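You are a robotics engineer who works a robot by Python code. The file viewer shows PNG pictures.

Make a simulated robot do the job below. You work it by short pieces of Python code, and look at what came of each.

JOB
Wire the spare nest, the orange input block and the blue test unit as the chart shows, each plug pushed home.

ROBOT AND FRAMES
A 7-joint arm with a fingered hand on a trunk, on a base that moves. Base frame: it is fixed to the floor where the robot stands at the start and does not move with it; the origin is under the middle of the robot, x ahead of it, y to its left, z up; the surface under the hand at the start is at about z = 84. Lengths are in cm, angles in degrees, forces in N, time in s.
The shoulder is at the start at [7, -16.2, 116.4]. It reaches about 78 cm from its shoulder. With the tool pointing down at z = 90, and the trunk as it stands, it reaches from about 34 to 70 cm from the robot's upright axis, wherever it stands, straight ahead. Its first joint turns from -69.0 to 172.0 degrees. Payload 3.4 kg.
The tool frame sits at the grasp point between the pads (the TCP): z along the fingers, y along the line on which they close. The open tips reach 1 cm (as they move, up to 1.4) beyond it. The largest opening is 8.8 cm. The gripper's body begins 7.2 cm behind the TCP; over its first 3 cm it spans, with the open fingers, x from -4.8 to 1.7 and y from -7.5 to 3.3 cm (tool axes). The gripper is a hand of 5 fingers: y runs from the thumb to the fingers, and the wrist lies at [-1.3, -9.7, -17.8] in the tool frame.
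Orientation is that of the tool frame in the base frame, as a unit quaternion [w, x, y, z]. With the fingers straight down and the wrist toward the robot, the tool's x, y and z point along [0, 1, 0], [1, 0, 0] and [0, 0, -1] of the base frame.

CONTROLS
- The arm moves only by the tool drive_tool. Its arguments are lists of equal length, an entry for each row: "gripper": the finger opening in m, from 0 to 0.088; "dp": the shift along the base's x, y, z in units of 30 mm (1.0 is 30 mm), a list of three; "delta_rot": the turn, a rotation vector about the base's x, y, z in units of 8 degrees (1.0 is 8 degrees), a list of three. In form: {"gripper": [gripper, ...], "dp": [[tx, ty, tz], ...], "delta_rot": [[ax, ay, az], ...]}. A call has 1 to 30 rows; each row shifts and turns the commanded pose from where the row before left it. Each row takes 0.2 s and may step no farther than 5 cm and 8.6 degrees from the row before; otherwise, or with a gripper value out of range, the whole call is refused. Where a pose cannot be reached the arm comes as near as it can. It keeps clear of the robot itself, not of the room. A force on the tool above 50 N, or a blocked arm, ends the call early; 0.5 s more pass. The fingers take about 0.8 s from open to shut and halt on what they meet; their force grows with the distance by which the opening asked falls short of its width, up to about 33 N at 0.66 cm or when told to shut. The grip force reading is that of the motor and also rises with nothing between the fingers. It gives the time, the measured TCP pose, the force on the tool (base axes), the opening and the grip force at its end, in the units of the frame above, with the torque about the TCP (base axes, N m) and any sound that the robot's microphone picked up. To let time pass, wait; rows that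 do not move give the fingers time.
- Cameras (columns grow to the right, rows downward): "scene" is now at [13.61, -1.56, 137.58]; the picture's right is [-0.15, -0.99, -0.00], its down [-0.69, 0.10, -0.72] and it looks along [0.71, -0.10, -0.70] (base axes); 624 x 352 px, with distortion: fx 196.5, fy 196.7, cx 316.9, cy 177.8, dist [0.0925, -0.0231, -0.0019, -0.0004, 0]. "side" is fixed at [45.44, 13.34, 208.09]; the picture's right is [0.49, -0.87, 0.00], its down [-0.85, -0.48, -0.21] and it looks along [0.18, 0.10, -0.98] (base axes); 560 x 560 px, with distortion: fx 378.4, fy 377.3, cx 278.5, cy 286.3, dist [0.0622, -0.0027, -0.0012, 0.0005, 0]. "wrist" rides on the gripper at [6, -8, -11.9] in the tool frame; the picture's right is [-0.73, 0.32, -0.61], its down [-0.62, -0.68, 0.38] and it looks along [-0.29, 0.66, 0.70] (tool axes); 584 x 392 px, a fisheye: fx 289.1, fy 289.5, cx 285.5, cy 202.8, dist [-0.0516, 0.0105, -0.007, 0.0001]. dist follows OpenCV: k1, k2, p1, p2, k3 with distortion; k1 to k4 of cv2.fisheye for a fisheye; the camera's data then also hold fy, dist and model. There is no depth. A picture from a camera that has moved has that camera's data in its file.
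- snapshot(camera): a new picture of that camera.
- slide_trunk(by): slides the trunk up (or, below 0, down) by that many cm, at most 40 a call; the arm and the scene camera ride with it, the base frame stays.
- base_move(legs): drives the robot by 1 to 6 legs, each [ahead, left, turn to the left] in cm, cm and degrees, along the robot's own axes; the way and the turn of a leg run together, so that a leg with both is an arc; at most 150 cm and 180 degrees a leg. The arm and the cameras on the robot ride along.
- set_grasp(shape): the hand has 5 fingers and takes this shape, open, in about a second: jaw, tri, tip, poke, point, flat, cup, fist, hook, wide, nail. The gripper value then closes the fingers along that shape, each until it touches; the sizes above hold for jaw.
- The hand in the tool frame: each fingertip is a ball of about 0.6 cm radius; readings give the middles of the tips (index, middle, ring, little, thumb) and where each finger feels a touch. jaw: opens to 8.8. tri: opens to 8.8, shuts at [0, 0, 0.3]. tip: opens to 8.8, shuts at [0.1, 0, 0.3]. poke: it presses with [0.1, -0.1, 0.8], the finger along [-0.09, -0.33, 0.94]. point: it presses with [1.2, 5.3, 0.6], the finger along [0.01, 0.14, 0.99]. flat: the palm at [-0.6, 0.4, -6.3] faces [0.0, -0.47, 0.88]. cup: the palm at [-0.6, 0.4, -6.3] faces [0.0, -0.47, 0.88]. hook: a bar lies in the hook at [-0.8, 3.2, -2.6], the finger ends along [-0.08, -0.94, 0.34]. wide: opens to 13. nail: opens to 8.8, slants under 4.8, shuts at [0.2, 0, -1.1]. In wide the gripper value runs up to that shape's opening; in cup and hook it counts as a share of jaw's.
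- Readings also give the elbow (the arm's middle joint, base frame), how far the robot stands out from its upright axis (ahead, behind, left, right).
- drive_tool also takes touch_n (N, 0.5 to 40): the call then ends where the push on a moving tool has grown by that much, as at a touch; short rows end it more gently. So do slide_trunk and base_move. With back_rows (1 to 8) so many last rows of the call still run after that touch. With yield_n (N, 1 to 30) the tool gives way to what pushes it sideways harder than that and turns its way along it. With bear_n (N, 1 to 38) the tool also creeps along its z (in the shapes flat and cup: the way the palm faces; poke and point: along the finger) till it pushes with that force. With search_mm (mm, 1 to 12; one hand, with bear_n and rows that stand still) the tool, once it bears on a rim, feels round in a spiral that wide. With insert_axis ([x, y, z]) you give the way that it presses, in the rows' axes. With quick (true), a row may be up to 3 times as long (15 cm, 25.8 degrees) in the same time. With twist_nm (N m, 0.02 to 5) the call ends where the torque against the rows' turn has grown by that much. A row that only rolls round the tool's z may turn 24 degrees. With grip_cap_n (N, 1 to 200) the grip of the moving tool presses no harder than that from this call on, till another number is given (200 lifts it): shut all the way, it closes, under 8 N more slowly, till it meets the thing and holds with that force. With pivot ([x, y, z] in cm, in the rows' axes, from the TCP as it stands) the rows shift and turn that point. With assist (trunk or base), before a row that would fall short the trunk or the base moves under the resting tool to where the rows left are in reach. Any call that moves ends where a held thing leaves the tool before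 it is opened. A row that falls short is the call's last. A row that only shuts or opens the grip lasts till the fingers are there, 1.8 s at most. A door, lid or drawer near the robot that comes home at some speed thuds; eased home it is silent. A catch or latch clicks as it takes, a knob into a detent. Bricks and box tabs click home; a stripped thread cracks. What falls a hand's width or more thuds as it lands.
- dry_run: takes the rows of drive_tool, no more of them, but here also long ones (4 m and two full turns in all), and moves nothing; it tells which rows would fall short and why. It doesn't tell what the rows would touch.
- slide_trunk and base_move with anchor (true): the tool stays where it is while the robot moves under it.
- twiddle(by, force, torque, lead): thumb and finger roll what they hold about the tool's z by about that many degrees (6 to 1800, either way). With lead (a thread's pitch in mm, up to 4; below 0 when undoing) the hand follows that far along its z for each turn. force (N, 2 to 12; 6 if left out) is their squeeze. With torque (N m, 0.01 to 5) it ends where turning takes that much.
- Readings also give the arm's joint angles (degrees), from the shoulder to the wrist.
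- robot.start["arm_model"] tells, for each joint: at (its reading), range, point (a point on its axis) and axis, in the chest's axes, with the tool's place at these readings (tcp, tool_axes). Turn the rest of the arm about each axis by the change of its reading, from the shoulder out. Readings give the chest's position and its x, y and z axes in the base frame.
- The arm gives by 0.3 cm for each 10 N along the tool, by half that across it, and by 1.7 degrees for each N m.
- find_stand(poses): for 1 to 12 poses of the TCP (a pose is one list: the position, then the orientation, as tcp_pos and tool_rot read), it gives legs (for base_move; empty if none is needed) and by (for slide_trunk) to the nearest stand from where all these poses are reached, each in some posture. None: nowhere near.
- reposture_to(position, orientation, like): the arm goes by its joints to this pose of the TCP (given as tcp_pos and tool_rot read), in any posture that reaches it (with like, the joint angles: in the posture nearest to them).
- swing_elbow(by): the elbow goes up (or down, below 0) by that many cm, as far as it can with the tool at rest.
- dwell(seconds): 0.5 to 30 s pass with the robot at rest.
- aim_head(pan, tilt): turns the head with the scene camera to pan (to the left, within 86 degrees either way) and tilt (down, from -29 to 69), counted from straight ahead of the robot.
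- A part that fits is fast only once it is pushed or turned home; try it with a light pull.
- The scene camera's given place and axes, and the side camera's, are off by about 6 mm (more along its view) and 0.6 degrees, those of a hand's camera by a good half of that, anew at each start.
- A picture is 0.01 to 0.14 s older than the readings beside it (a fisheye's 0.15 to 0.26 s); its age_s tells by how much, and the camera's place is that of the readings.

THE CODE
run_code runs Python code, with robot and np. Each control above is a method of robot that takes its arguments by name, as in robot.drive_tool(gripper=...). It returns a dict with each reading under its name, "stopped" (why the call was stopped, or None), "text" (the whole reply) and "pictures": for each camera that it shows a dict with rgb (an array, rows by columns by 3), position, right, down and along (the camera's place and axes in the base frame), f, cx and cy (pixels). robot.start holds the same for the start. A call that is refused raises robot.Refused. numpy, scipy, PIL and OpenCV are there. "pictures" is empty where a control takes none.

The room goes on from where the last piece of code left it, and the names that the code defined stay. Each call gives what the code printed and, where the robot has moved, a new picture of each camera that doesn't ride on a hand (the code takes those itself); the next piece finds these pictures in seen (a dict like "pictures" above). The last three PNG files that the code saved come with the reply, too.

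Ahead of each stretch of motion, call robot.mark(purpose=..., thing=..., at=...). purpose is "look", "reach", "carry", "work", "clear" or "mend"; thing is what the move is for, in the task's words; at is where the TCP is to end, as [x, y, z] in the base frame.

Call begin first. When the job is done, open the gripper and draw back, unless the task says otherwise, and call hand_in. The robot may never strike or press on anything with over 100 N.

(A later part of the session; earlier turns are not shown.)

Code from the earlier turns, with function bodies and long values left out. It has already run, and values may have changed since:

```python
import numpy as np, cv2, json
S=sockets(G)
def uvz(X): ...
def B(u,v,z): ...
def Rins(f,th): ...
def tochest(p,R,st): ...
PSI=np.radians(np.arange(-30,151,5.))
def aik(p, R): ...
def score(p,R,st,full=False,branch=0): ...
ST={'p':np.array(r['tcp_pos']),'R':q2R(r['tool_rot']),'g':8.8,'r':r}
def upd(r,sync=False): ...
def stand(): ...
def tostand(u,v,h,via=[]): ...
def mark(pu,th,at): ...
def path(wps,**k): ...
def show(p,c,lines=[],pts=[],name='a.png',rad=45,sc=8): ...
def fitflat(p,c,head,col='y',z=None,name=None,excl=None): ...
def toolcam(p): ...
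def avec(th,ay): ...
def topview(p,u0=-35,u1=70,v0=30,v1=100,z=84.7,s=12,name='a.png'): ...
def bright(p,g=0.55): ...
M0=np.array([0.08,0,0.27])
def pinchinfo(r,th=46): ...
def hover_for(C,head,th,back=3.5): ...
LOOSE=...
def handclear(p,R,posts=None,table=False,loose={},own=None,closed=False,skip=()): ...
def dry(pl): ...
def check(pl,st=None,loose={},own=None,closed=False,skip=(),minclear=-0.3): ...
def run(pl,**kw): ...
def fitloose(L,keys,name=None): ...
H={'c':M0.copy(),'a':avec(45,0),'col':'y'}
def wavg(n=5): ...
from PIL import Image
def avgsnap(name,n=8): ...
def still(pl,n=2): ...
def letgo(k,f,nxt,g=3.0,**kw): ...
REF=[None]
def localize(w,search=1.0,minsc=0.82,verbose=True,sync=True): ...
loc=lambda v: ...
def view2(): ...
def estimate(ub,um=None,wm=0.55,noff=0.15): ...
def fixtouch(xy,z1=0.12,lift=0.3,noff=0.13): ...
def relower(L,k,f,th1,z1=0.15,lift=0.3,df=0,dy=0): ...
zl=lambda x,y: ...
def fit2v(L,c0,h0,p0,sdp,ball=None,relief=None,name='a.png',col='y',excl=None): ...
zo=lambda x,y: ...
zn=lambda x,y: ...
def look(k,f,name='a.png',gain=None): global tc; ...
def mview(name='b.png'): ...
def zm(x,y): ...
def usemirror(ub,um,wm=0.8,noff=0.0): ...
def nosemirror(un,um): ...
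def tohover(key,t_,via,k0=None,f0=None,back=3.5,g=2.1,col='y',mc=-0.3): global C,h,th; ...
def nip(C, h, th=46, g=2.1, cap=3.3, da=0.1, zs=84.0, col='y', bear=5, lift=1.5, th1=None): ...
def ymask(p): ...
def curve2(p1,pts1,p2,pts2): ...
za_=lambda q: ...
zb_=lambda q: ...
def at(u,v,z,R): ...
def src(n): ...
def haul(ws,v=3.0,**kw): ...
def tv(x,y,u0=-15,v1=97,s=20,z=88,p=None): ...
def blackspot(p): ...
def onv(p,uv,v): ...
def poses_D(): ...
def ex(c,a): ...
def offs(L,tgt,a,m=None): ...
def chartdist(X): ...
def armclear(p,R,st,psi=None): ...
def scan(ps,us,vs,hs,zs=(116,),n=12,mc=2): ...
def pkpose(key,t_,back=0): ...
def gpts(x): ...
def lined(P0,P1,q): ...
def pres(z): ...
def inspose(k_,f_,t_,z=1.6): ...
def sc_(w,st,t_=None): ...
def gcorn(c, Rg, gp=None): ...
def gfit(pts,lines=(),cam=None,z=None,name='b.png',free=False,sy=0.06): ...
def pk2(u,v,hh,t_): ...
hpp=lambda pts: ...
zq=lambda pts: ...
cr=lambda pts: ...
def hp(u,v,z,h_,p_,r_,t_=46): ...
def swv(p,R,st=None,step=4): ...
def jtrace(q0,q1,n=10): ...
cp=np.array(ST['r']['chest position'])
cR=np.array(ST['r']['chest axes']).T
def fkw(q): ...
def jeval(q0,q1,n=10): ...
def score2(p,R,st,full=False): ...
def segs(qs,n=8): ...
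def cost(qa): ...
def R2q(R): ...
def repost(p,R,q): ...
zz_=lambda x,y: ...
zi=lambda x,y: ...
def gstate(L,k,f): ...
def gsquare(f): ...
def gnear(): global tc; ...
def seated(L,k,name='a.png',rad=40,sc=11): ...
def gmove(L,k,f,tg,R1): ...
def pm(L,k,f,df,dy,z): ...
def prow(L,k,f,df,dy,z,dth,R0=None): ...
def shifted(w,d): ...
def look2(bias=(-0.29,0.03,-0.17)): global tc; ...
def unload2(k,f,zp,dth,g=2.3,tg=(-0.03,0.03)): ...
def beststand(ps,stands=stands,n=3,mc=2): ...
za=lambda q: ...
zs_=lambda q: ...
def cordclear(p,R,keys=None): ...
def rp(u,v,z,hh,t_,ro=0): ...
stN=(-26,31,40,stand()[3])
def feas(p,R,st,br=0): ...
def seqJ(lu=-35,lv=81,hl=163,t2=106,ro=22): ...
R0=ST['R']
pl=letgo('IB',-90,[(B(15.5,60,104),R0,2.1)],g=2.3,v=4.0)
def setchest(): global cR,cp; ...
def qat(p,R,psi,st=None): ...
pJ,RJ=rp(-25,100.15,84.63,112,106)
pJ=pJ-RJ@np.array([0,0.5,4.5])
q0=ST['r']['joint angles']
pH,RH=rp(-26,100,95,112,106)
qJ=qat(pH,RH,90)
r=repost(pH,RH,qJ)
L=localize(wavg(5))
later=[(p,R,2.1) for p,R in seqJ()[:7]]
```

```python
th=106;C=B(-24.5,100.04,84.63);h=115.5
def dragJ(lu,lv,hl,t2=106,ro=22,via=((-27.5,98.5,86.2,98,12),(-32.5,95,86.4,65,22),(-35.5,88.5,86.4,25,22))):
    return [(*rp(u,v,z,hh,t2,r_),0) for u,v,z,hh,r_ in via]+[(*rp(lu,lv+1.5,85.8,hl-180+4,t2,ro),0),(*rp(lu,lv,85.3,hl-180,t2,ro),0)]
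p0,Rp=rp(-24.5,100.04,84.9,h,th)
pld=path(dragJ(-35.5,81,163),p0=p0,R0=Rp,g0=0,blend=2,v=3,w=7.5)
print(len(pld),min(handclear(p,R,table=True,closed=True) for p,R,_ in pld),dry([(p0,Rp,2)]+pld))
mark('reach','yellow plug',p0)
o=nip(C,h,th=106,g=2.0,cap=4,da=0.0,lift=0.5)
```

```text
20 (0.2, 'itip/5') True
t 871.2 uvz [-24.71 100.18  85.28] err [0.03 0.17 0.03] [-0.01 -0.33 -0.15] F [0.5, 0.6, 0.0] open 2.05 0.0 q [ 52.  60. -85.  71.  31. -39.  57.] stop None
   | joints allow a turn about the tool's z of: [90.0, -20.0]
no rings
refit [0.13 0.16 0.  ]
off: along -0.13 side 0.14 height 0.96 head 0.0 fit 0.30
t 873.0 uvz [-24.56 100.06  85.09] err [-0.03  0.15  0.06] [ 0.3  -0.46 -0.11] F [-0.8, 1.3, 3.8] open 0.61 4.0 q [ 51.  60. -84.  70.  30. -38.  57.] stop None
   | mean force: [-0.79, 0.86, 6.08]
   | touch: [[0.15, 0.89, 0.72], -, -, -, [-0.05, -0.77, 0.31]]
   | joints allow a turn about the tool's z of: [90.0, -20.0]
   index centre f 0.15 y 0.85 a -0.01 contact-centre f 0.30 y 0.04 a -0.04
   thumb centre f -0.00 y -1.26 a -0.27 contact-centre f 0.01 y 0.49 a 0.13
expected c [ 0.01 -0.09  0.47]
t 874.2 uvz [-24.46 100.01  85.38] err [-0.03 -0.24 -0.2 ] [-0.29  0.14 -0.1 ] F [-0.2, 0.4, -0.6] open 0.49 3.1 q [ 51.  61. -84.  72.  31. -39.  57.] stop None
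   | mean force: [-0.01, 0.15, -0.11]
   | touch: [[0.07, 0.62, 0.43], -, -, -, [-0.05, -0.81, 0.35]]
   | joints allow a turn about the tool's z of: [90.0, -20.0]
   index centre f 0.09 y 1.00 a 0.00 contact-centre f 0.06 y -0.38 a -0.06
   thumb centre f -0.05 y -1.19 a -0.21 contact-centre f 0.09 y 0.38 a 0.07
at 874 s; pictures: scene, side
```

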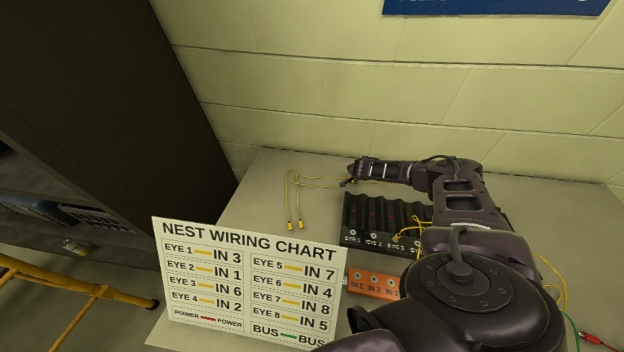

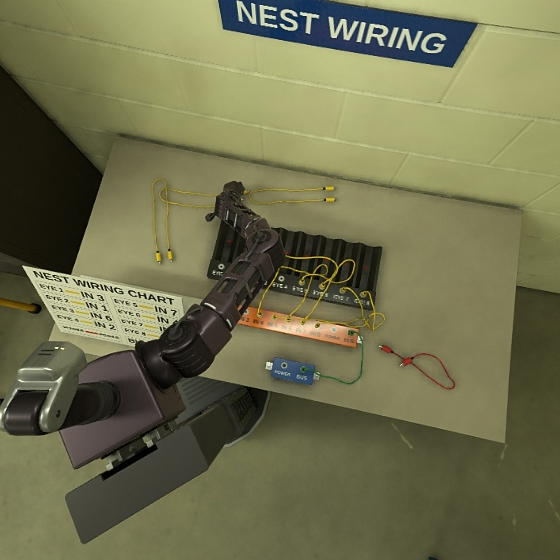

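```python
wp=[(p+[0,0,0.15],R,0) for p,R,_ in dragJ(-35.5,81,163)]
pld=path(wp,blend=2,v=3,w=7.5);pe,Re,_=pld[-1]
up=path([(pe+[0,0,5.5],Re,2.2)],p0=pe,R0=Re,g0=2.2)
check(pld+up,closed=True)
mark('carry','yellow plug turned toward the robot',pe);r=run(still(pld,1),grip_cap_n=3.5);pinchinfo(r,th)
mark('clear','yellow plug',pe+[0,0,5.5]);r=run([(pe,Re,2.2)]*2+still(up))
L=localize(wavg(4));Image.fromarray(cv2.resize(L['rgb'],None,fx=2,fy=2,interpolation=cv2.INTER_CUBIC)).save('a.png')
PS=avgsnap('side',4);topview(PS,u0=-65,u1=0,v0=60,v1=116,z=84.6,s=15,name='b.png');
```

```text
n 24 min score 3.6 clear (2.2, 'ipip/3') at row 19
t 878.6 uvz [-35.09  80.83  85.71] err [-0.06 -0.25  0.02] [0.02 0.24 0.06] F [-0.5, 0.5, 0.6] open 0.53 3.6 q [  77.   47. -117.   80.  102.  -69.  168.] stop None
   | touch: [[-0.05, 0.63, 0.46], -, -, -, [-0.12, -0.8, 0.36]]
   | joints allow a turn about the tool's z of: [50.0, -140.0]
   index centre f 0.09 y 1.00 a 0.00 contact-centre f 0.05 y -0.37 a -0.18
   thumb centre f -0.05 y -1.19 a -0.21 contact-centre f 0.08 y 0.39 a -0.00
t 881.4 uvz [-35.22  80.99  91.29] err [ 0.05 -0.08  0.1 ] [0.15 0.48 0.09] F [0.3, 0.0, 0.1] open 2.22 0.0 q [  85.   50. -118.   87.  103.  -73.  170.] stop None
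   | mean force: [0.01, -0.16, -0.13]
   | joints allow a turn about the tool's z of: [50.0, -150.0]
rings ['E2', 'E4', 'I3'] letters 0 shift uvz [-0.13  0.18 -0.32] rot [ 0.03 -0.03  0.07] rms px 0.10
at 881 s; pictures: scene, side, a.png, b.png
```

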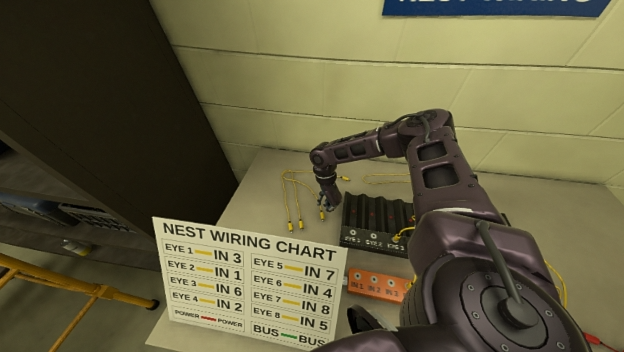

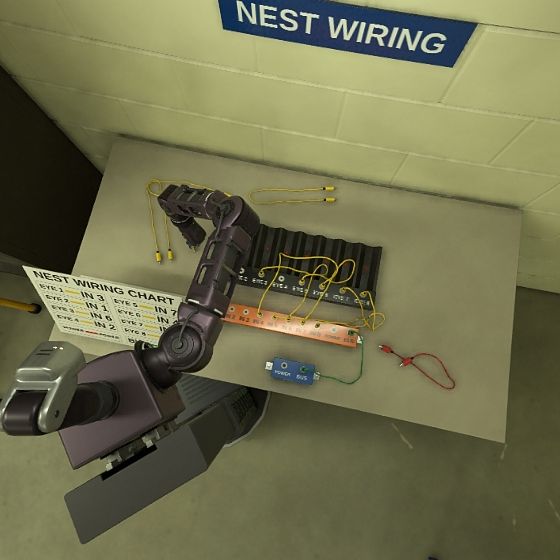

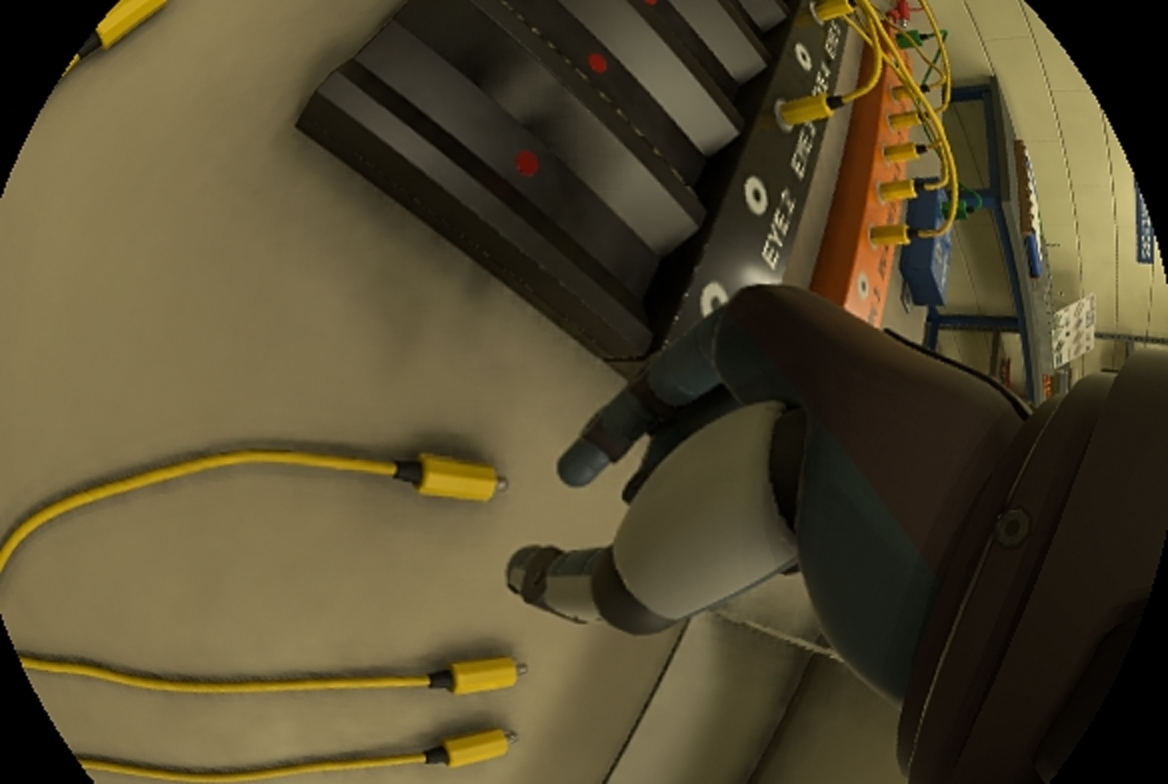

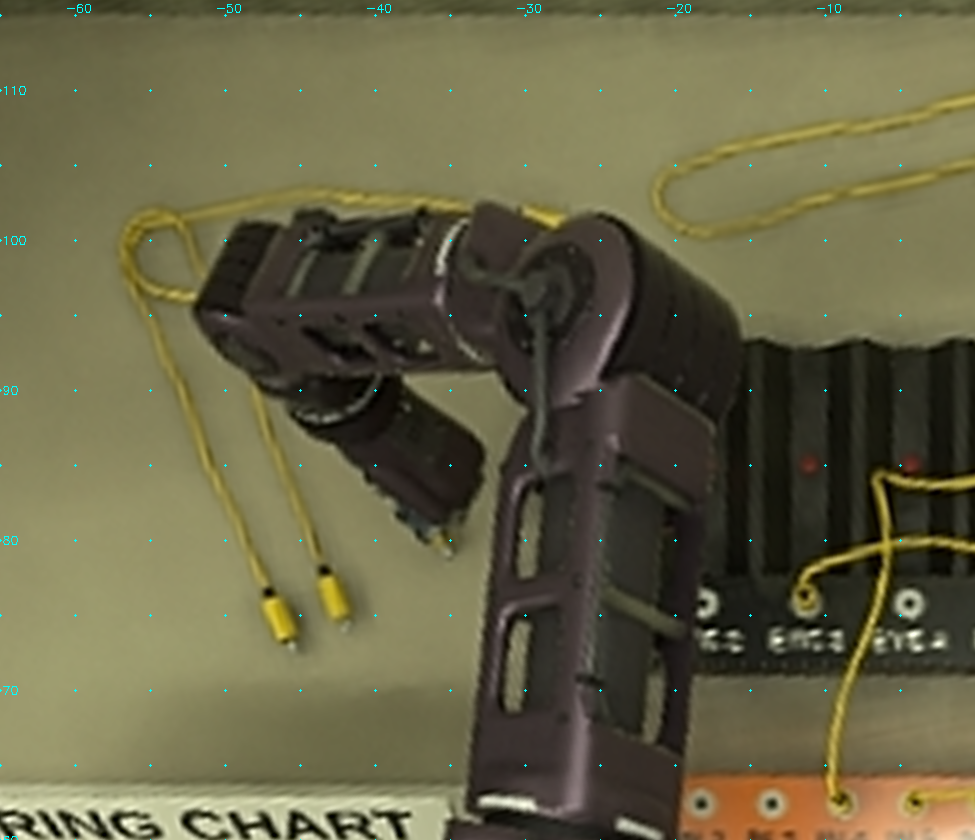

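```python
C,h,e=fitflat(L,B(-35.5,81,84.63),195,'y',name='a.png');print(uvz(C),h,e);LOOSE['J2']=(uvz(C)[0],uvz(C)[1],h)
fitloose(L,['K1','K2'])
C1,h1,e=fitflat(PS,B(-28.7,101.5,84.63),-100,'y',name='b.png');print(uvz(C1),h1,e)
st=stand()
for t_ in (46,50,55,60,65): print(t_,round(score(*pkpose('J2',t_),st)),feas(*pkpose('J2',t_),st)[::4])
for zz in (116,120,124): print(zz,[round(score(*pkpose('J2',t_),[*st[:3],zz])) for t_ in (46,50,55,60)],round(score(*inspose('E2',-35,46,1.3),[*st[:3],zz])))
```

```text
[-35.79  81.14  84.63] 197.39411766839774 0.3306714888873705
K1 [-46.24  74.72  84.63] -154.6 0.23
K2 [-42.64  76.2   84.63] -157.7 0.37
[-28.56 101.52  84.63] -105.57430707993522 0.26695066805987144
46 -41 []
50 -40 []
55 -38 []
60 2 [(95, [56, 38, -89, 32, 138, -79, -82]), (115, [62, 37, -112, 32, 158, -76, -87])]
65 11 [(70, [44, 42, -58, 46, 111, -78, -74]), (90, [53, 44, -83, 46, 131, -71, -78]), (110, [63, 44, -108, 46, 151, -66, -85])]
116 [-11, -5, 2, 8] -40
120 [-16, -7, 1, 8] 2
124 [-39, -37, -2, 7] 9
at 881 s; pictures: a.png, b.png
```

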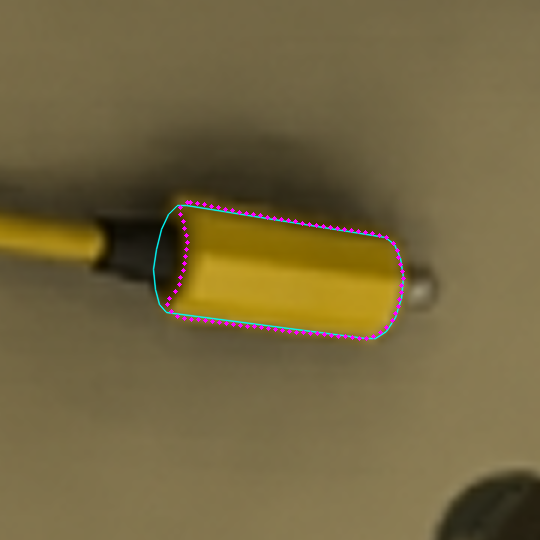

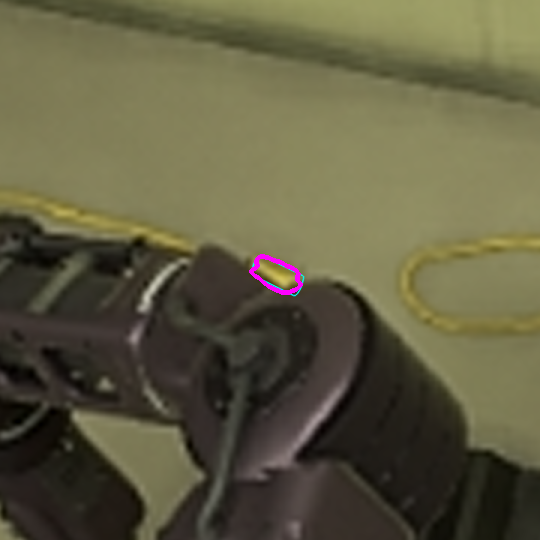

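```python
th=67;ph,Rh=hover_for(C,h,th,4.5);q0=ST['r']['joint angles'];setchest()
print(feas(ph,Rh,stand())[::2])
qJ=qat(ph,Rh,75);print(qJ.round());jtrace(q0,qJ,8);print(np.round(jeval(q0,qJ),1))
seq=[pkpose('J2',67),pk2(-35.5,78,187,58),pk2(-35,75.5,178,48),pk2(-34.7,74.5,174,44),hp(-30,75,89,174,8,0,44),hp(-24,75,94,166,35,0,44),hp(-19.5,75.2,95,152,65,0,44),inspose('E2',-35,46,3.3),inspose('E2',-35,46,1.3)]
for p,R in seq: F_=feas(p,R,stand());print(round(score(p,R,stand())),handclear(p,R,table=True,closed=True),[(a,q) for a,q in (F_[:1]+F_[-1:])])
```

```text
[(75, [50, 47, -64, 52, 116, -77, -70]), (85, [56, 48, -78, 52, 126, -73, -73]), (95, [62, 49, -91, 52, 135, -70, -76]), (105, [68, 48, -105, 52, 146, -67, -80]), (115, [73, 47, -118, 52, 156, -64, -85])]
[ 50.  47. -64.  52. 116. -77. -70.]
0.0 tcp [-35.  81.  91.] wrist [-37.  85. 111.] elbow [-16.  78. 125.] chart 13 hand (5.4, 'itip/5')
0.1 tcp [-38.  80.  92.] wrist [-37.  86. 111.] elbow [-16.  78. 124.] chart 14 hand (5.4, 'itip/5')
0.2 tcp [-39.  79.  92.] wrist [-37.  88. 110.] elbow [-16.  77. 122.] chart 14 hand (5.7, 'itip/5')
0.4 tcp [-40.  79.  93.] wrist [-37.  89. 110.] elbow [-16.  77. 121.] chart 13 hand (6.1, 'itip/5')
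0.5 tcp [-39.  79.  93.] wrist [-36.  90. 109.] elbow [-16.  77. 120.] chart 13 hand (6.3, 'idip/5')
0.6 tcp [-39.  79.  93.] wrist [-35.  91. 109.] elbow [-16.  76. 118.] chart 14 hand (6.3, 'itip/5')
0.8 tcp [-38.  80.  92.] wrist [-33.  93. 108.] elbow [-15.  76. 117.] chart 15 hand (5.9, 'itip/5')
0.9 tcp [-37.  82.  91.] wrist [-31.  94. 106.] elbow [-15.  75. 116.] chart 16 hand (5.1, 'itip/5')
1.0 tcp [-36.  84.  89.] wrist [-29.  94. 105.] elbow [-15.  75. 115.] chart 16 hand (4.0, 'itip/5')
[ 5.2 13.  88.7  0.  13.2]
15 (-0.1, 'itip/5') [(65, [41, 42, -51, 50, 106, -78, -72]), (119, [69, 44, -121, 50, 162, -61, -90])]
18 (-0.0, 'itip/5') [(59, [31, 43, -40, 57, 105, -78, -58]), (115, [65, 49, -115, 57, 161, -57, -78])]
17 (-0.0, 'itip/5') [(59, [25, 44, -36, 59, 110, -77, -50]), (110, [57, 52, -105, 59, 161, -58, -70])]
16 (-0.0, 'ttip/5') [(55, [20, 43, -29, 61, 109, -78, -47]), (140, [71, 45, -144, 61, -160, -59, -88])]
23 (1.3, 'ttip/2') [(55, [6, 51, -14, 80, 104, -78, -41]), (110, [63, 68, -109, 80, 158, -49, -68])]
24 (6.1, 'itip/2') [(45, [-24, 46, 25, 115, 79, -75, -31]), (90, [-54, 79, 23, 115, 100, -34, -30])]
10 (7.1, 'itip/2') [(25, [-30, 20, 37, 138, 42, -77, -35]), (135, [152, 70, 142, 138, -26, -44, 97])]
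13 (2.6, 'itip/2') [(-20, [-21, -21, 45, 134, 21, -52, -83]), (105, [-16, 77, -50, 134, -31, -79, 58])]
13 (0.6, 'itip/2') [(-20, [-21, -21, 44, 130, 22, -48, -85]), (105, [-11, 75, -57, 130, -32, -78, 60])]
at 881 s; pictures: none, as the robot has not moved
```

```python
mark('reach','yellow plug',ph);r=repost(ph,Rh,qat(ph,Rh,80))
L=localize(wavg(4));C,h,e=fitflat(L,C,h,'y',name='a.png');print(uvz(C),h,e);LOOSE['J2']=(uvz(C)[0],uvz(C)[1],h)
Image.fromarray(cv2.resize(L['rgb'],None,fx=2,fy=2,interpolation=cv2.INTER_CUBIC)).save('b.png')
print(dry([(p,R,2) for p,R in seq]))
```

```text
t 886.2 uvz [-36.    83.11  89.02] err [0. 0. 0.] [0. 0. 0.] F [0.0, 0.1, -0.7] open 2.22 0.0 q [ 52.  49. -70.  55. 120. -74. -70.] stop None
rings ['E1'] letters 0 shift uvz [-0.3   0.16 -0.11] rot [ 0.04 -0.01  0.01] rms px 0.05
[-35.75  81.2   84.63] 198.07808282388658 0.36196789830387877
dry: would fall short: row 8 (row 8: joint 6 at its end (1 is at the shoulder); short by 0.6 cm and 3.0 degrees; another posture of the arm reaches the last pose; with assist the robot looks for a place from which the rows are in reach)
False
at 886 s; pictures: scene, side, a.png, b.png
```

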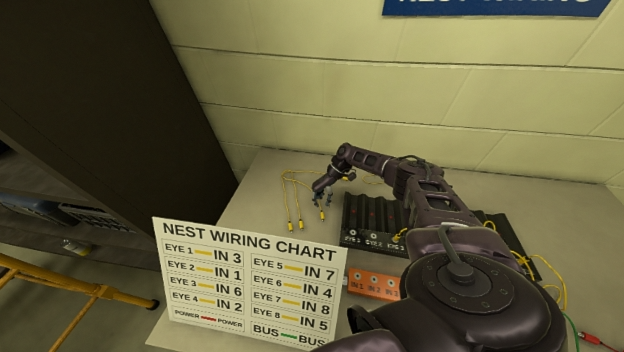

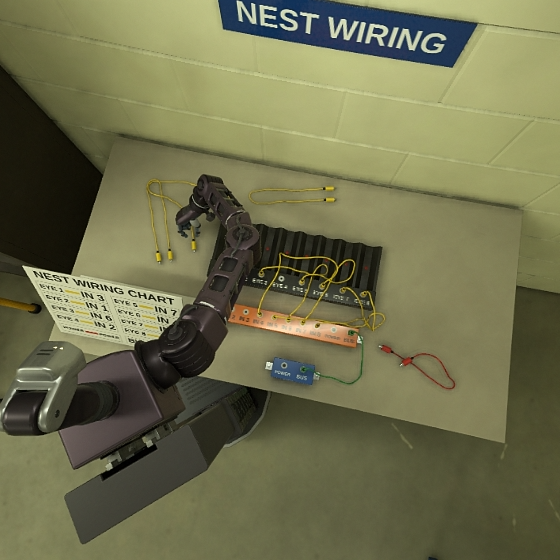

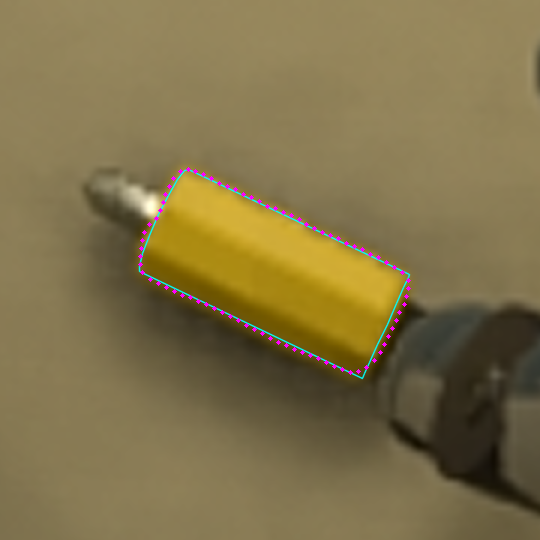

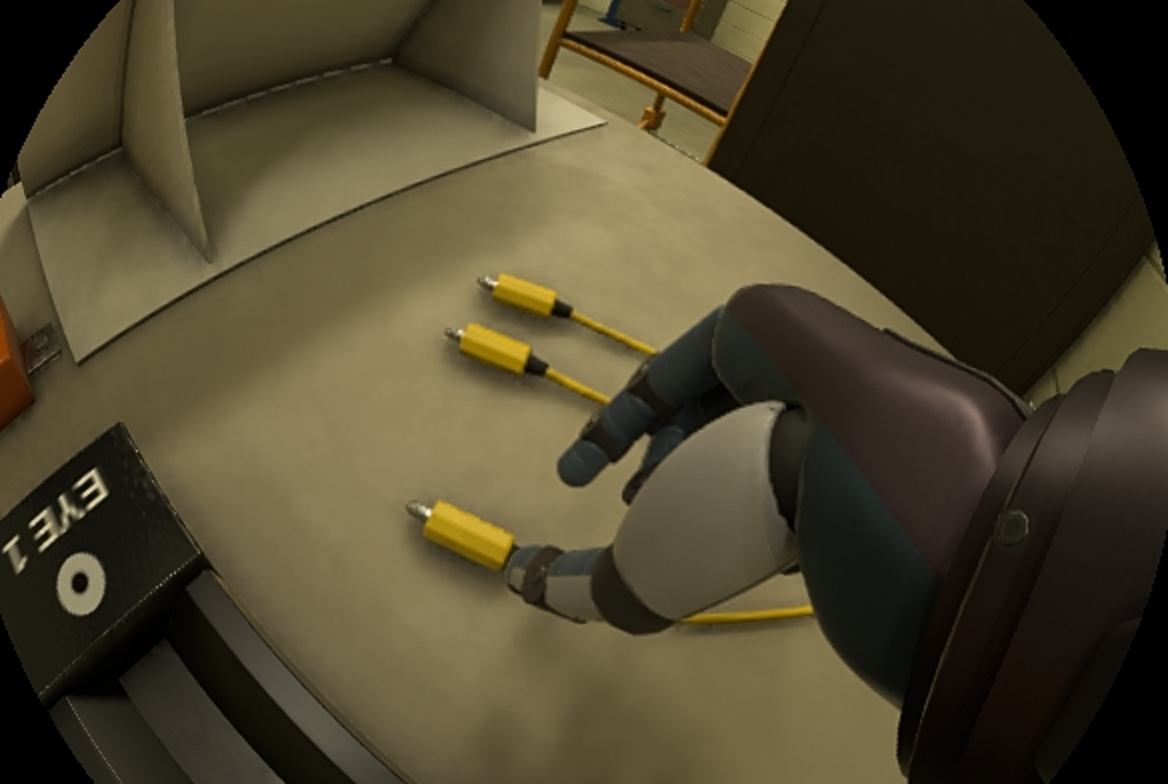

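```python
ps=avgsnap('side',8);pc=avgsnap('scene',8)
topview(ps,u0=-70,u1=50,v0=38,v1=117,s=9,name='a.png')
Image.fromarray(cv2.resize(pc['rgb'],None,fx=2,fy=2,interpolation=cv2.INTER_CUBIC)).save('b.png')
w=wavg(4);Image.fromarray(cv2.resize(w['rgb'],None,fx=2,fy=2,interpolation=cv2.INTER_CUBIC)).save('c.png')
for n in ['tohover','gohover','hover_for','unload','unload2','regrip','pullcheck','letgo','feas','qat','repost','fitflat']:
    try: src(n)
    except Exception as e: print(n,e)
```

```text
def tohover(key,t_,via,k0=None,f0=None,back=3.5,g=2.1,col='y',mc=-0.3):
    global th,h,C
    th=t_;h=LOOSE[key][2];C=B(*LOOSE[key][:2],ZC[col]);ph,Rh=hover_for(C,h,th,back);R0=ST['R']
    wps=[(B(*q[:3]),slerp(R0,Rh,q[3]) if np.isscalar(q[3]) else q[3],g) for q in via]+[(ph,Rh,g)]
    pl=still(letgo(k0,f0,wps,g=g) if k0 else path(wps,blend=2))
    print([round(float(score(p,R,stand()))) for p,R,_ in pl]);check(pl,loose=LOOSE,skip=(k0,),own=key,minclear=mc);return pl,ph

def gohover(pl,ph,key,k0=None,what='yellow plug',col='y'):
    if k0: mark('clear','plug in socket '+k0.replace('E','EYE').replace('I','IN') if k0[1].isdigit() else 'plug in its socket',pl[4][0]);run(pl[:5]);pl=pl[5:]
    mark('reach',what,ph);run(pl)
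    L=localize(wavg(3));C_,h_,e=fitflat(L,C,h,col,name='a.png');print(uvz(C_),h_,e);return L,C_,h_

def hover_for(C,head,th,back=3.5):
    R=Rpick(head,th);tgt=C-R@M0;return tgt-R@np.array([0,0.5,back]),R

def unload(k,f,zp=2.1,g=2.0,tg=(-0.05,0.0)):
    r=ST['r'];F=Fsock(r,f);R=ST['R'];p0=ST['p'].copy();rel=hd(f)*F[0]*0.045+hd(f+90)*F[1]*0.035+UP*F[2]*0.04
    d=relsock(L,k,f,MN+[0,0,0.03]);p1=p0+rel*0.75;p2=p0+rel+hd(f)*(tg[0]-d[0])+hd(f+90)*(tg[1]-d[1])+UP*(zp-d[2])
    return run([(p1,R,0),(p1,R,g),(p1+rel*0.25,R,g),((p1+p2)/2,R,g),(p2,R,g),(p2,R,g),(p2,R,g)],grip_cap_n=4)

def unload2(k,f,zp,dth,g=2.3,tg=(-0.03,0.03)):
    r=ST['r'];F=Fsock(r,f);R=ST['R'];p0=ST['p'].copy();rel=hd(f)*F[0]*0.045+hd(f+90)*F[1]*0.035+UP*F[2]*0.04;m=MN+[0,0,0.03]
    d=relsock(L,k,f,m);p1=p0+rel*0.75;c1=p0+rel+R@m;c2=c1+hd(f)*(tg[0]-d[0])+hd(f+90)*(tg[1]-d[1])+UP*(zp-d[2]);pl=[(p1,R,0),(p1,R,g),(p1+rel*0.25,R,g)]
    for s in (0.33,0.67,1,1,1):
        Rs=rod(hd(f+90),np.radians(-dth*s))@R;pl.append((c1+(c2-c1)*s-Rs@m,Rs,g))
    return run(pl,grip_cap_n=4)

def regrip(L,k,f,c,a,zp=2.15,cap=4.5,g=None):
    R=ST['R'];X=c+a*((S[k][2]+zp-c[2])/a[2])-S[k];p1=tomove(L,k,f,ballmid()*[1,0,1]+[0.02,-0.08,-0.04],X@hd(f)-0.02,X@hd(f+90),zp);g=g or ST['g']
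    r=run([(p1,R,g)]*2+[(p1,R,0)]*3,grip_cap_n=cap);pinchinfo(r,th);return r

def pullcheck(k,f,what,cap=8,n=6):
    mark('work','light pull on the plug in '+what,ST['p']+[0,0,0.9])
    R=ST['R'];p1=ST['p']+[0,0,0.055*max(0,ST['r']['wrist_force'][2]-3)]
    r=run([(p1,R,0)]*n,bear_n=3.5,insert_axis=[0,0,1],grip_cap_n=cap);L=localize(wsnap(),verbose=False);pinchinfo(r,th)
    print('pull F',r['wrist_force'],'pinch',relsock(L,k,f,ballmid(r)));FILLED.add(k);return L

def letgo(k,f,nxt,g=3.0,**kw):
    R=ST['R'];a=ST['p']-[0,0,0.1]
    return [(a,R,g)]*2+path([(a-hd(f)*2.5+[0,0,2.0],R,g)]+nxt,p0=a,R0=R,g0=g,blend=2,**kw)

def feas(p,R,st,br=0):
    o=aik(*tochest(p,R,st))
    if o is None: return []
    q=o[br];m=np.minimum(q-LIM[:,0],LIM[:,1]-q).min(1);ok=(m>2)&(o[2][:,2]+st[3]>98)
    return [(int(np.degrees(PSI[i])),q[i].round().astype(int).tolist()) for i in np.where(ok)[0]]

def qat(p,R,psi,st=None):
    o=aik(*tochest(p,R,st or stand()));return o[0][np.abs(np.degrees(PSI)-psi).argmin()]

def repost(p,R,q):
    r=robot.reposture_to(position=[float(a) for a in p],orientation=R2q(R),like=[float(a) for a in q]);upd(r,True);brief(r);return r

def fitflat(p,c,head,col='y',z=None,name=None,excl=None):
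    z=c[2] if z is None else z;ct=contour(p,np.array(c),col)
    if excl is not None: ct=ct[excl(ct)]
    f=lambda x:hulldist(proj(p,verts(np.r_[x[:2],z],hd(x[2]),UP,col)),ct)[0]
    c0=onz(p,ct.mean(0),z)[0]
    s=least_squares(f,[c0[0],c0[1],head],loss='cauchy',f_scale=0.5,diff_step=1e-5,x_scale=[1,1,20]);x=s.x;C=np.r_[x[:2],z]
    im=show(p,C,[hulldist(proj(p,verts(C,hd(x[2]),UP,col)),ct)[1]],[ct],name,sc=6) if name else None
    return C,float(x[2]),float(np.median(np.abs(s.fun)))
at 886 s; pictures: a.png, b.png, c.png
```

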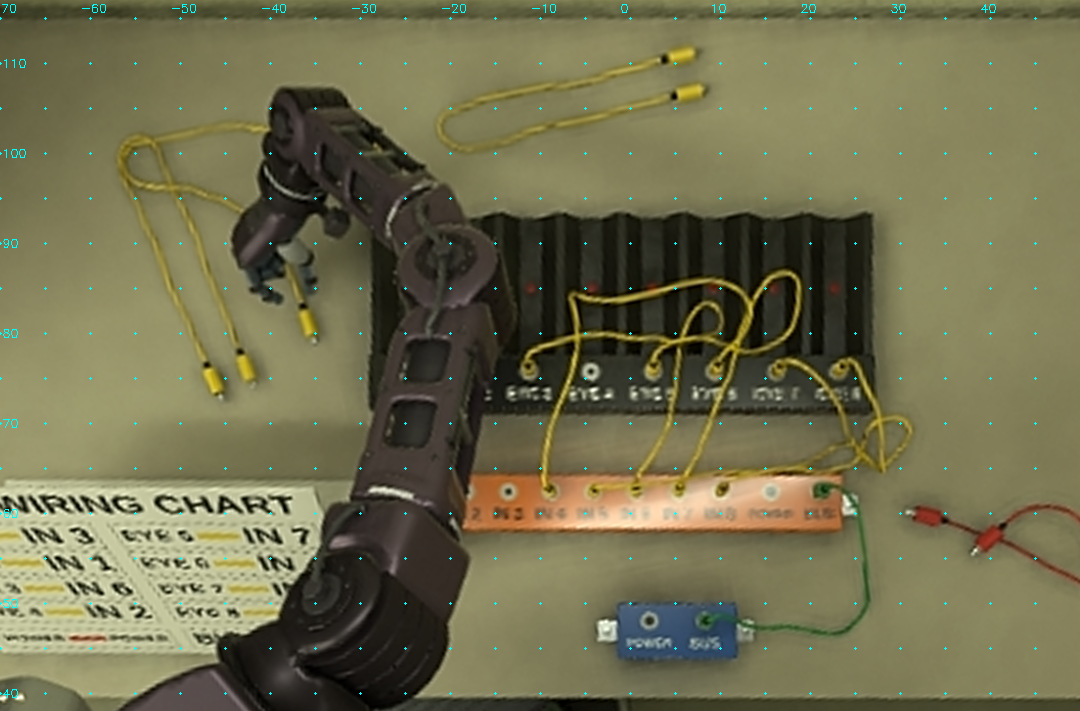

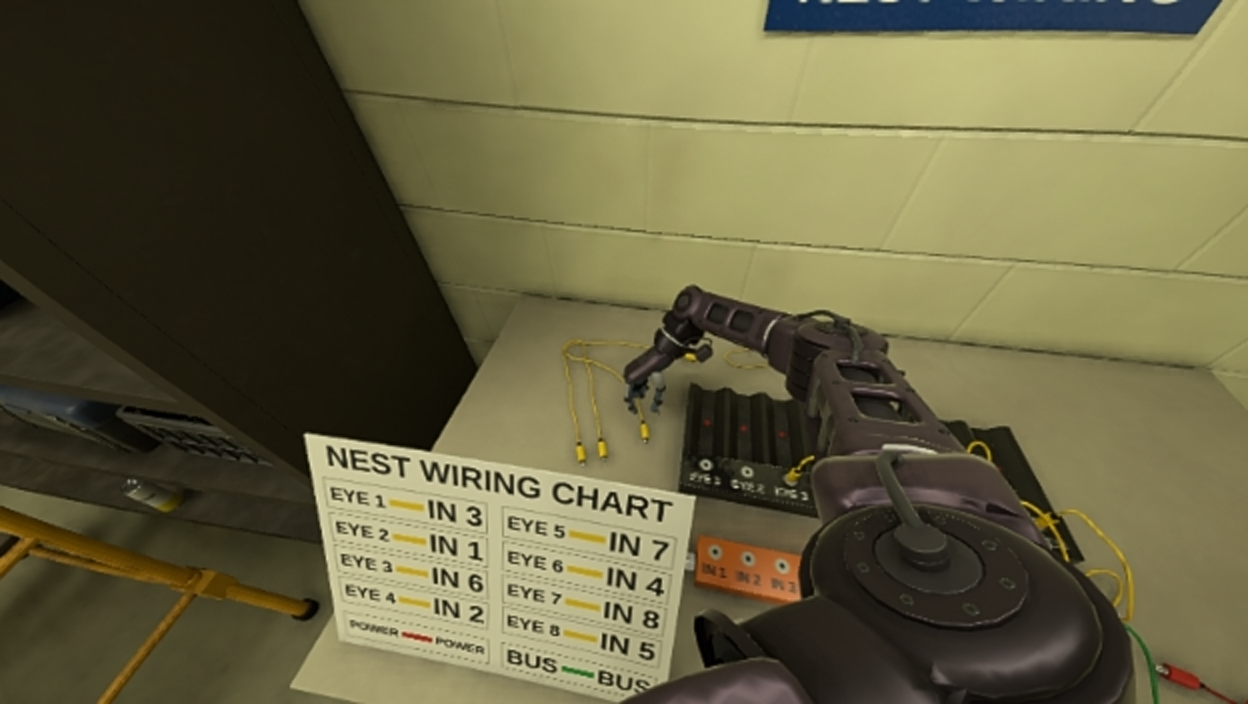

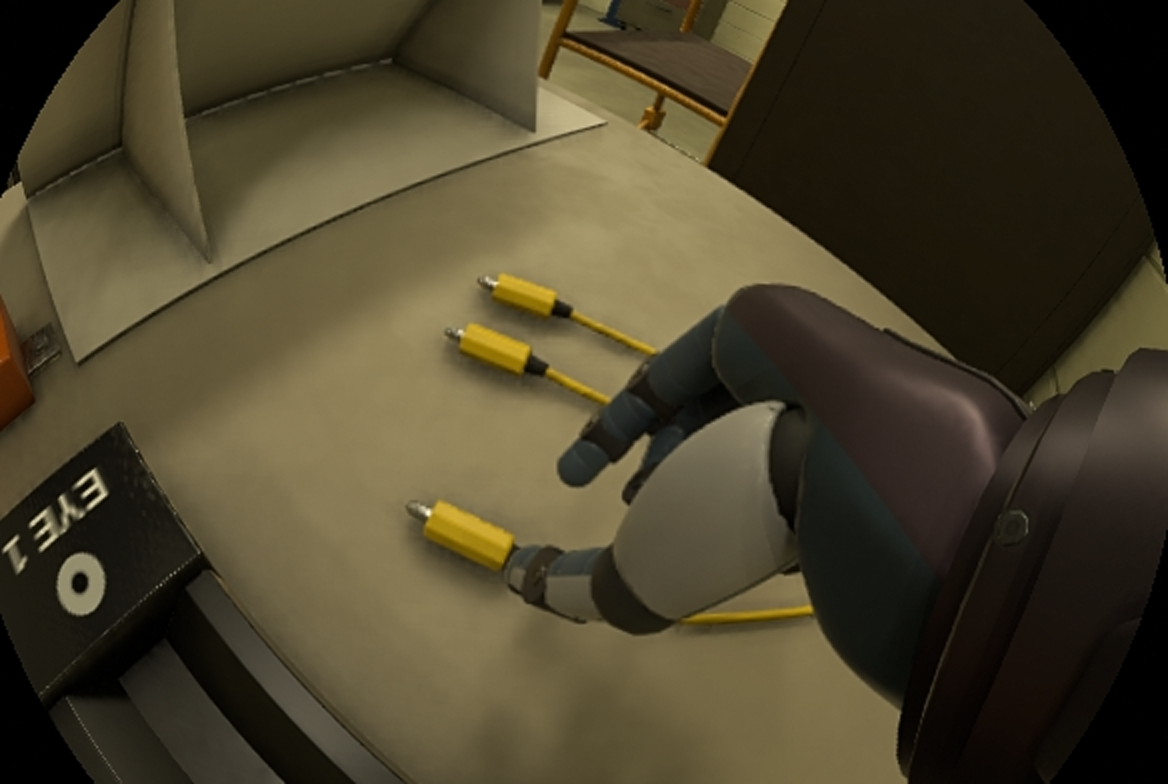

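```python
st=stand();print(st, ST['r']['joint_angles'] if 'joint_angles' in ST['r'] else ST['r'].keys())
print(len(seq))
for p,R in [s[:2] for s in seq]:
    fe=feas(p,R,st);print(uvz(p).round(1),[x[0] for x in fe][:1],[x[0] for x in fe][-1:], fe[len(fe)//2][1] if fe else None)
for f_ in (-45,-35,-25,-15):
    R=Rins(f_,44);p=S['E2']+[0,0,3.2]-R@M0
    fe=feas(p,R,st);print(f_,[x[0] for x in fe], fe[len(fe)//2][1] if fe else None,handclear(p,R,skip=('E2',)),armclear(p,R,st) if 0 else '')
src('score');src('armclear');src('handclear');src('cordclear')
```

```text
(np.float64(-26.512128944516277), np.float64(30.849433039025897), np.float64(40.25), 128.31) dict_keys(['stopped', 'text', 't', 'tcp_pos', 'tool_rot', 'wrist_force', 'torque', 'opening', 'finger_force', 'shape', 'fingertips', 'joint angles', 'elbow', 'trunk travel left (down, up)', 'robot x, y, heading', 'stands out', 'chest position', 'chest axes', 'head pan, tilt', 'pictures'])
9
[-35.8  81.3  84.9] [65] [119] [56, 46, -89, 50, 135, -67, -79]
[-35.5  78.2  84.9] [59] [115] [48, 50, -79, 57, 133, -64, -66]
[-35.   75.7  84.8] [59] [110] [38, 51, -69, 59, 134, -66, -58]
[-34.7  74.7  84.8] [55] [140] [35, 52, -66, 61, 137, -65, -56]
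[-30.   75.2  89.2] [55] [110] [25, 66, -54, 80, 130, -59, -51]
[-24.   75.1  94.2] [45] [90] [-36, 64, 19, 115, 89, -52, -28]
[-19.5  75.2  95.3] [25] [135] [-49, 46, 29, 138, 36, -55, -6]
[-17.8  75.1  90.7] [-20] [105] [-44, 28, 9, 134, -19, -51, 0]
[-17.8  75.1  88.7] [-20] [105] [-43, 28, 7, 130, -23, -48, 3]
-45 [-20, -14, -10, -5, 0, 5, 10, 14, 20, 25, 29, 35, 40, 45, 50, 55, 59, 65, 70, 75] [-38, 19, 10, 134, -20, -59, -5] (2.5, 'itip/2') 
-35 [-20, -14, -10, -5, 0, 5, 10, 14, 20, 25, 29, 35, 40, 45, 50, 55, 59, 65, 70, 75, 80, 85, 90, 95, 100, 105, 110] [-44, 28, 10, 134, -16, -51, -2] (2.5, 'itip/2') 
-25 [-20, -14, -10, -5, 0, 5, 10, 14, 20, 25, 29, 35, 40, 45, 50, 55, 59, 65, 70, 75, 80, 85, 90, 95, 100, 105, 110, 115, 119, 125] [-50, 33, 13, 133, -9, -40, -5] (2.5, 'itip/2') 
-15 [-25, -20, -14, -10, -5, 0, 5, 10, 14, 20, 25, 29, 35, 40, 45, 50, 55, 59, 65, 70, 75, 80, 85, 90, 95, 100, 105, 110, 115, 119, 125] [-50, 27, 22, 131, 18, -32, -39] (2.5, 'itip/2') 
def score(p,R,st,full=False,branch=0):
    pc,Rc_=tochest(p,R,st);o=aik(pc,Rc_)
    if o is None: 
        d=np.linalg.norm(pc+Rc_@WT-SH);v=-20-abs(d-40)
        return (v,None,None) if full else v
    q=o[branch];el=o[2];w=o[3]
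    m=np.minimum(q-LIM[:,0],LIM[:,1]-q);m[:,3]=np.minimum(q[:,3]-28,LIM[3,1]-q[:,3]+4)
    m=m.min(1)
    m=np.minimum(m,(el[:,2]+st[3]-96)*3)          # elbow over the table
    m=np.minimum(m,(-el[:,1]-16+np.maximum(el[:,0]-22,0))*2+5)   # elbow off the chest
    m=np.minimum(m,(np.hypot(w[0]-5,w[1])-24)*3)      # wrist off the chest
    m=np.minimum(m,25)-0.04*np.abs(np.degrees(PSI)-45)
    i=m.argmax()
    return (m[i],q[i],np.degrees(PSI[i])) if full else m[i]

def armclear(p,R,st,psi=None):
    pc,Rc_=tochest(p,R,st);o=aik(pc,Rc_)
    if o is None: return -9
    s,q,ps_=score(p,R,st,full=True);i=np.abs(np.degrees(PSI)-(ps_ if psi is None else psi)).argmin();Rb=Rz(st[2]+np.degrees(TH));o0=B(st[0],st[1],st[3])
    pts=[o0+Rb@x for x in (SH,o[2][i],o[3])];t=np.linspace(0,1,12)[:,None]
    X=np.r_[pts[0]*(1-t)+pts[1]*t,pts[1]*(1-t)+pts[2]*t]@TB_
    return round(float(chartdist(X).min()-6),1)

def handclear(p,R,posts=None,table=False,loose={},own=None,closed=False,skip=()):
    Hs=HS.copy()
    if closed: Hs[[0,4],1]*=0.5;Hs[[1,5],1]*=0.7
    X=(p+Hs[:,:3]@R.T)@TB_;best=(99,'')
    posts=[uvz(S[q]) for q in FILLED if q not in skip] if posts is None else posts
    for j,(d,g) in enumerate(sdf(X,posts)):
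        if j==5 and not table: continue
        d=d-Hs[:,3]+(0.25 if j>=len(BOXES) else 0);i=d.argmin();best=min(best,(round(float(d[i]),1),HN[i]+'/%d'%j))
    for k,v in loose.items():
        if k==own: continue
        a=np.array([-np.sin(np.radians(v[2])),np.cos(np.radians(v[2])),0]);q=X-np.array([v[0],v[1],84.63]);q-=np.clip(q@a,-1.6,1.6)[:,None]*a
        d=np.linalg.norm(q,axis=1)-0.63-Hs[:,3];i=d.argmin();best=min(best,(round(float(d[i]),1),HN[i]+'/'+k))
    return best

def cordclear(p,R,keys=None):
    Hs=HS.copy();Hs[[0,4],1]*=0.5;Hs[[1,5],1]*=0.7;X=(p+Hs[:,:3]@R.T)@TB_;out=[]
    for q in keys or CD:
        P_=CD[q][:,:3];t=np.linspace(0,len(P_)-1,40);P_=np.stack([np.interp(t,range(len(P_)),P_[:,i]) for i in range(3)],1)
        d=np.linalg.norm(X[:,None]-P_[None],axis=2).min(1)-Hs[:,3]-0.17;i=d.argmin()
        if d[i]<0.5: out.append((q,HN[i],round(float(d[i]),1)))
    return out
at 886 s; pictures: none, as the robot has not moved
```

```python
def carry(f_,hs=(174,166,152),t_=44):
    R=Rins(f_,t_)
    return [hp(-30,75,89,hs[0],8,0,t_),hp(-24,75,94,hs[1],35,0,t_),hp(-19.5,75.2,95,hs[2],65,0,t_),(S['E2']+[0,0,3.4]-R@M0,R),(S['E2']+[0,0,1.5]-R@M0,R)]
for f_,hs in ((-35,(174,166,152)),(-30,(174,166,156)),(-25,(174,168,160)),(-20,(174,170,165))):
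    sq=[s[:2] for s in seq[:4]]+carry(f_,hs)
    pl=path([(p,R,0) for p,R in sq],blend=2)
    print(f_,len(pl),dry(pl),min(handclear(p,R,skip=('E2',),closed=True) for p,R,_ in pl[10:]),[armclear(p,R,st) for p,R in sq[4:]])
import inspect
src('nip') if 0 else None
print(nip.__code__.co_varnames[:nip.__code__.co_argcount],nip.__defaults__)
```

```text
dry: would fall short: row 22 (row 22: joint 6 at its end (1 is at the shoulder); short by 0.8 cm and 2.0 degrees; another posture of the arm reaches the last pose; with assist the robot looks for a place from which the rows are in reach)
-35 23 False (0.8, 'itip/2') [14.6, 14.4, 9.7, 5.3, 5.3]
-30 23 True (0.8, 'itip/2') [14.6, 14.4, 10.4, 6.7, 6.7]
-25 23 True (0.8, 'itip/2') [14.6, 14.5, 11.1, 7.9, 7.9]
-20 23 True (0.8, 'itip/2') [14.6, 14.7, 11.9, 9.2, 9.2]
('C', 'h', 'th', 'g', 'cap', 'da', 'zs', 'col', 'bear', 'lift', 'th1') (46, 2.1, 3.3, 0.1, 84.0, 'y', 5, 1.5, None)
at 886 s; pictures: scene, side
```

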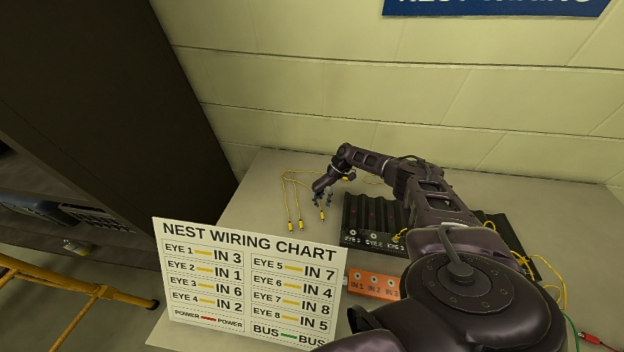

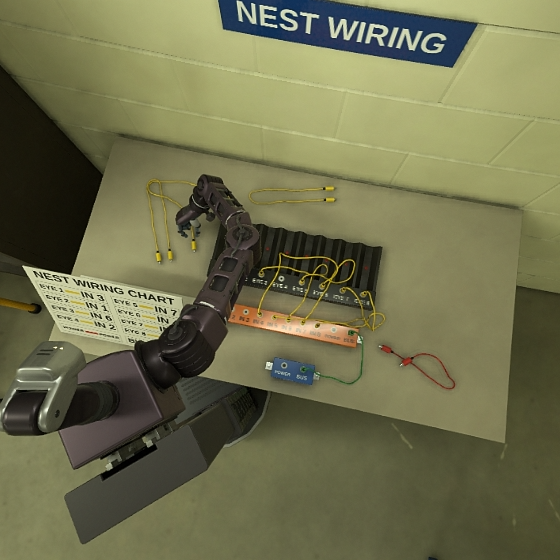

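```python
L=localize(wavg(3));C_,h_,e=fitflat(L,C,h,'y',name='a.png');print(uvz(C_),h_,e)
C,h=C_,h_;th=67;H['col']='y'
mark('reach','yellow plug',C)
r=nip(C,h,th=67,g=2.1,cap=3.8,da=0.2,lift=0.2)
r=ST['r'];pinchinfo(r,th);print(r['joint angles'],uvz(ST['p']))
w=wavg(3);L=localize(w);tc=toolcam(L);show(bright(tc,0.8),M0+avec(67,0)*0.6,[],[],'b.png',rad=55,sc=8)
```

```text
rings ['E1'] letters 0 shift uvz [-0.3   0.16 -0.11] rot [ 0.04 -0.01  0.01] rms px 0.05
[-35.75  81.2   84.63] 198.29005697921102 0.3577843154106439
t 887.5 uvz [-35.58  81.22  85.2 ] err [-0.18 -0.43  0.01] [-0.04  0.22 -0.29] F [0.0, 1.1, -0.2] open 2.08 0.1 q [ 47.  47. -70.  54. 120. -71. -73.] stop None
   | joints allow a turn about the tool's z of: [180.0, -10.0]
no rings
refit [ 0.44 -0.17  0.  ]
off: along -0.33 side -0.31 height 0.93 head 0.0 fit 0.30
t 889.5 uvz [-35.93  81.38  85.05] err [-0.2  -0.41  0.04] [ 0.1   0.15 -0.3 ] F [0.8, 0.2, 4.2] open 0.62 4.1 q [ 48.  46. -70.  52. 120. -71. -74.] stop None
   | mean force: [0.72, -0.75, 4.88]
   | touch: [[0.18, 0.61, 0.34], -, -, -, [-0.06, -1.07, 0.64]]
   | joints allow a turn about the tool's z of: [180.0, -10.0]
   index centre f 0.12 y 0.94 a 0.04 contact-centre f -0.10 y -0.33 a 0.08
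   thumb centre f 0.04 y -1.28 a -0.00 contact-centre f 0.35 y 0.21 a 0.02
expected c [ 0.14 -0.12  0.5 ]
t 890.5 uvz [-35.93  81.25  85.01] err [-0.12 -0.04 -0.22] [-0.1  -0.07  0.06] F [0.4, 1.0, 2.9] open 0.6 3.3 q [ 48.  46. -70.  53. 120. -71. -73.] stop None
   | mean force: [0.6, 0.27, 2.43]
   | touch: [[0.03, 0.64, 0.41], -, -, -, [-0.13, -0.93, 0.62]]
   | joints allow a turn about the tool's z of: [180.0, -10.0]
   index centre f 0.12 y 1.04 a 0.12 contact-centre f 0.02 y -0.40 a -0.11
   thumb centre f 0.07 y -1.16 a 0.05 contact-centre f 0.34 y 0.23 a -0.11
   index centre f 0.12 y 1.04 a 0.12 contact-centre f 0.02 y -0.40 a -0.11
   thumb centre f 0.07 y -1.16 a 0.05 contact-centre f 0.34 y 0.23 a -0.11
[47.5, 46.1, -69.7, 52.7, 119.6, -71.0, -73.2] [-35.93  81.37  85.23]
no rings
at 891 s; pictures: scene, side, a.png, b.png
```

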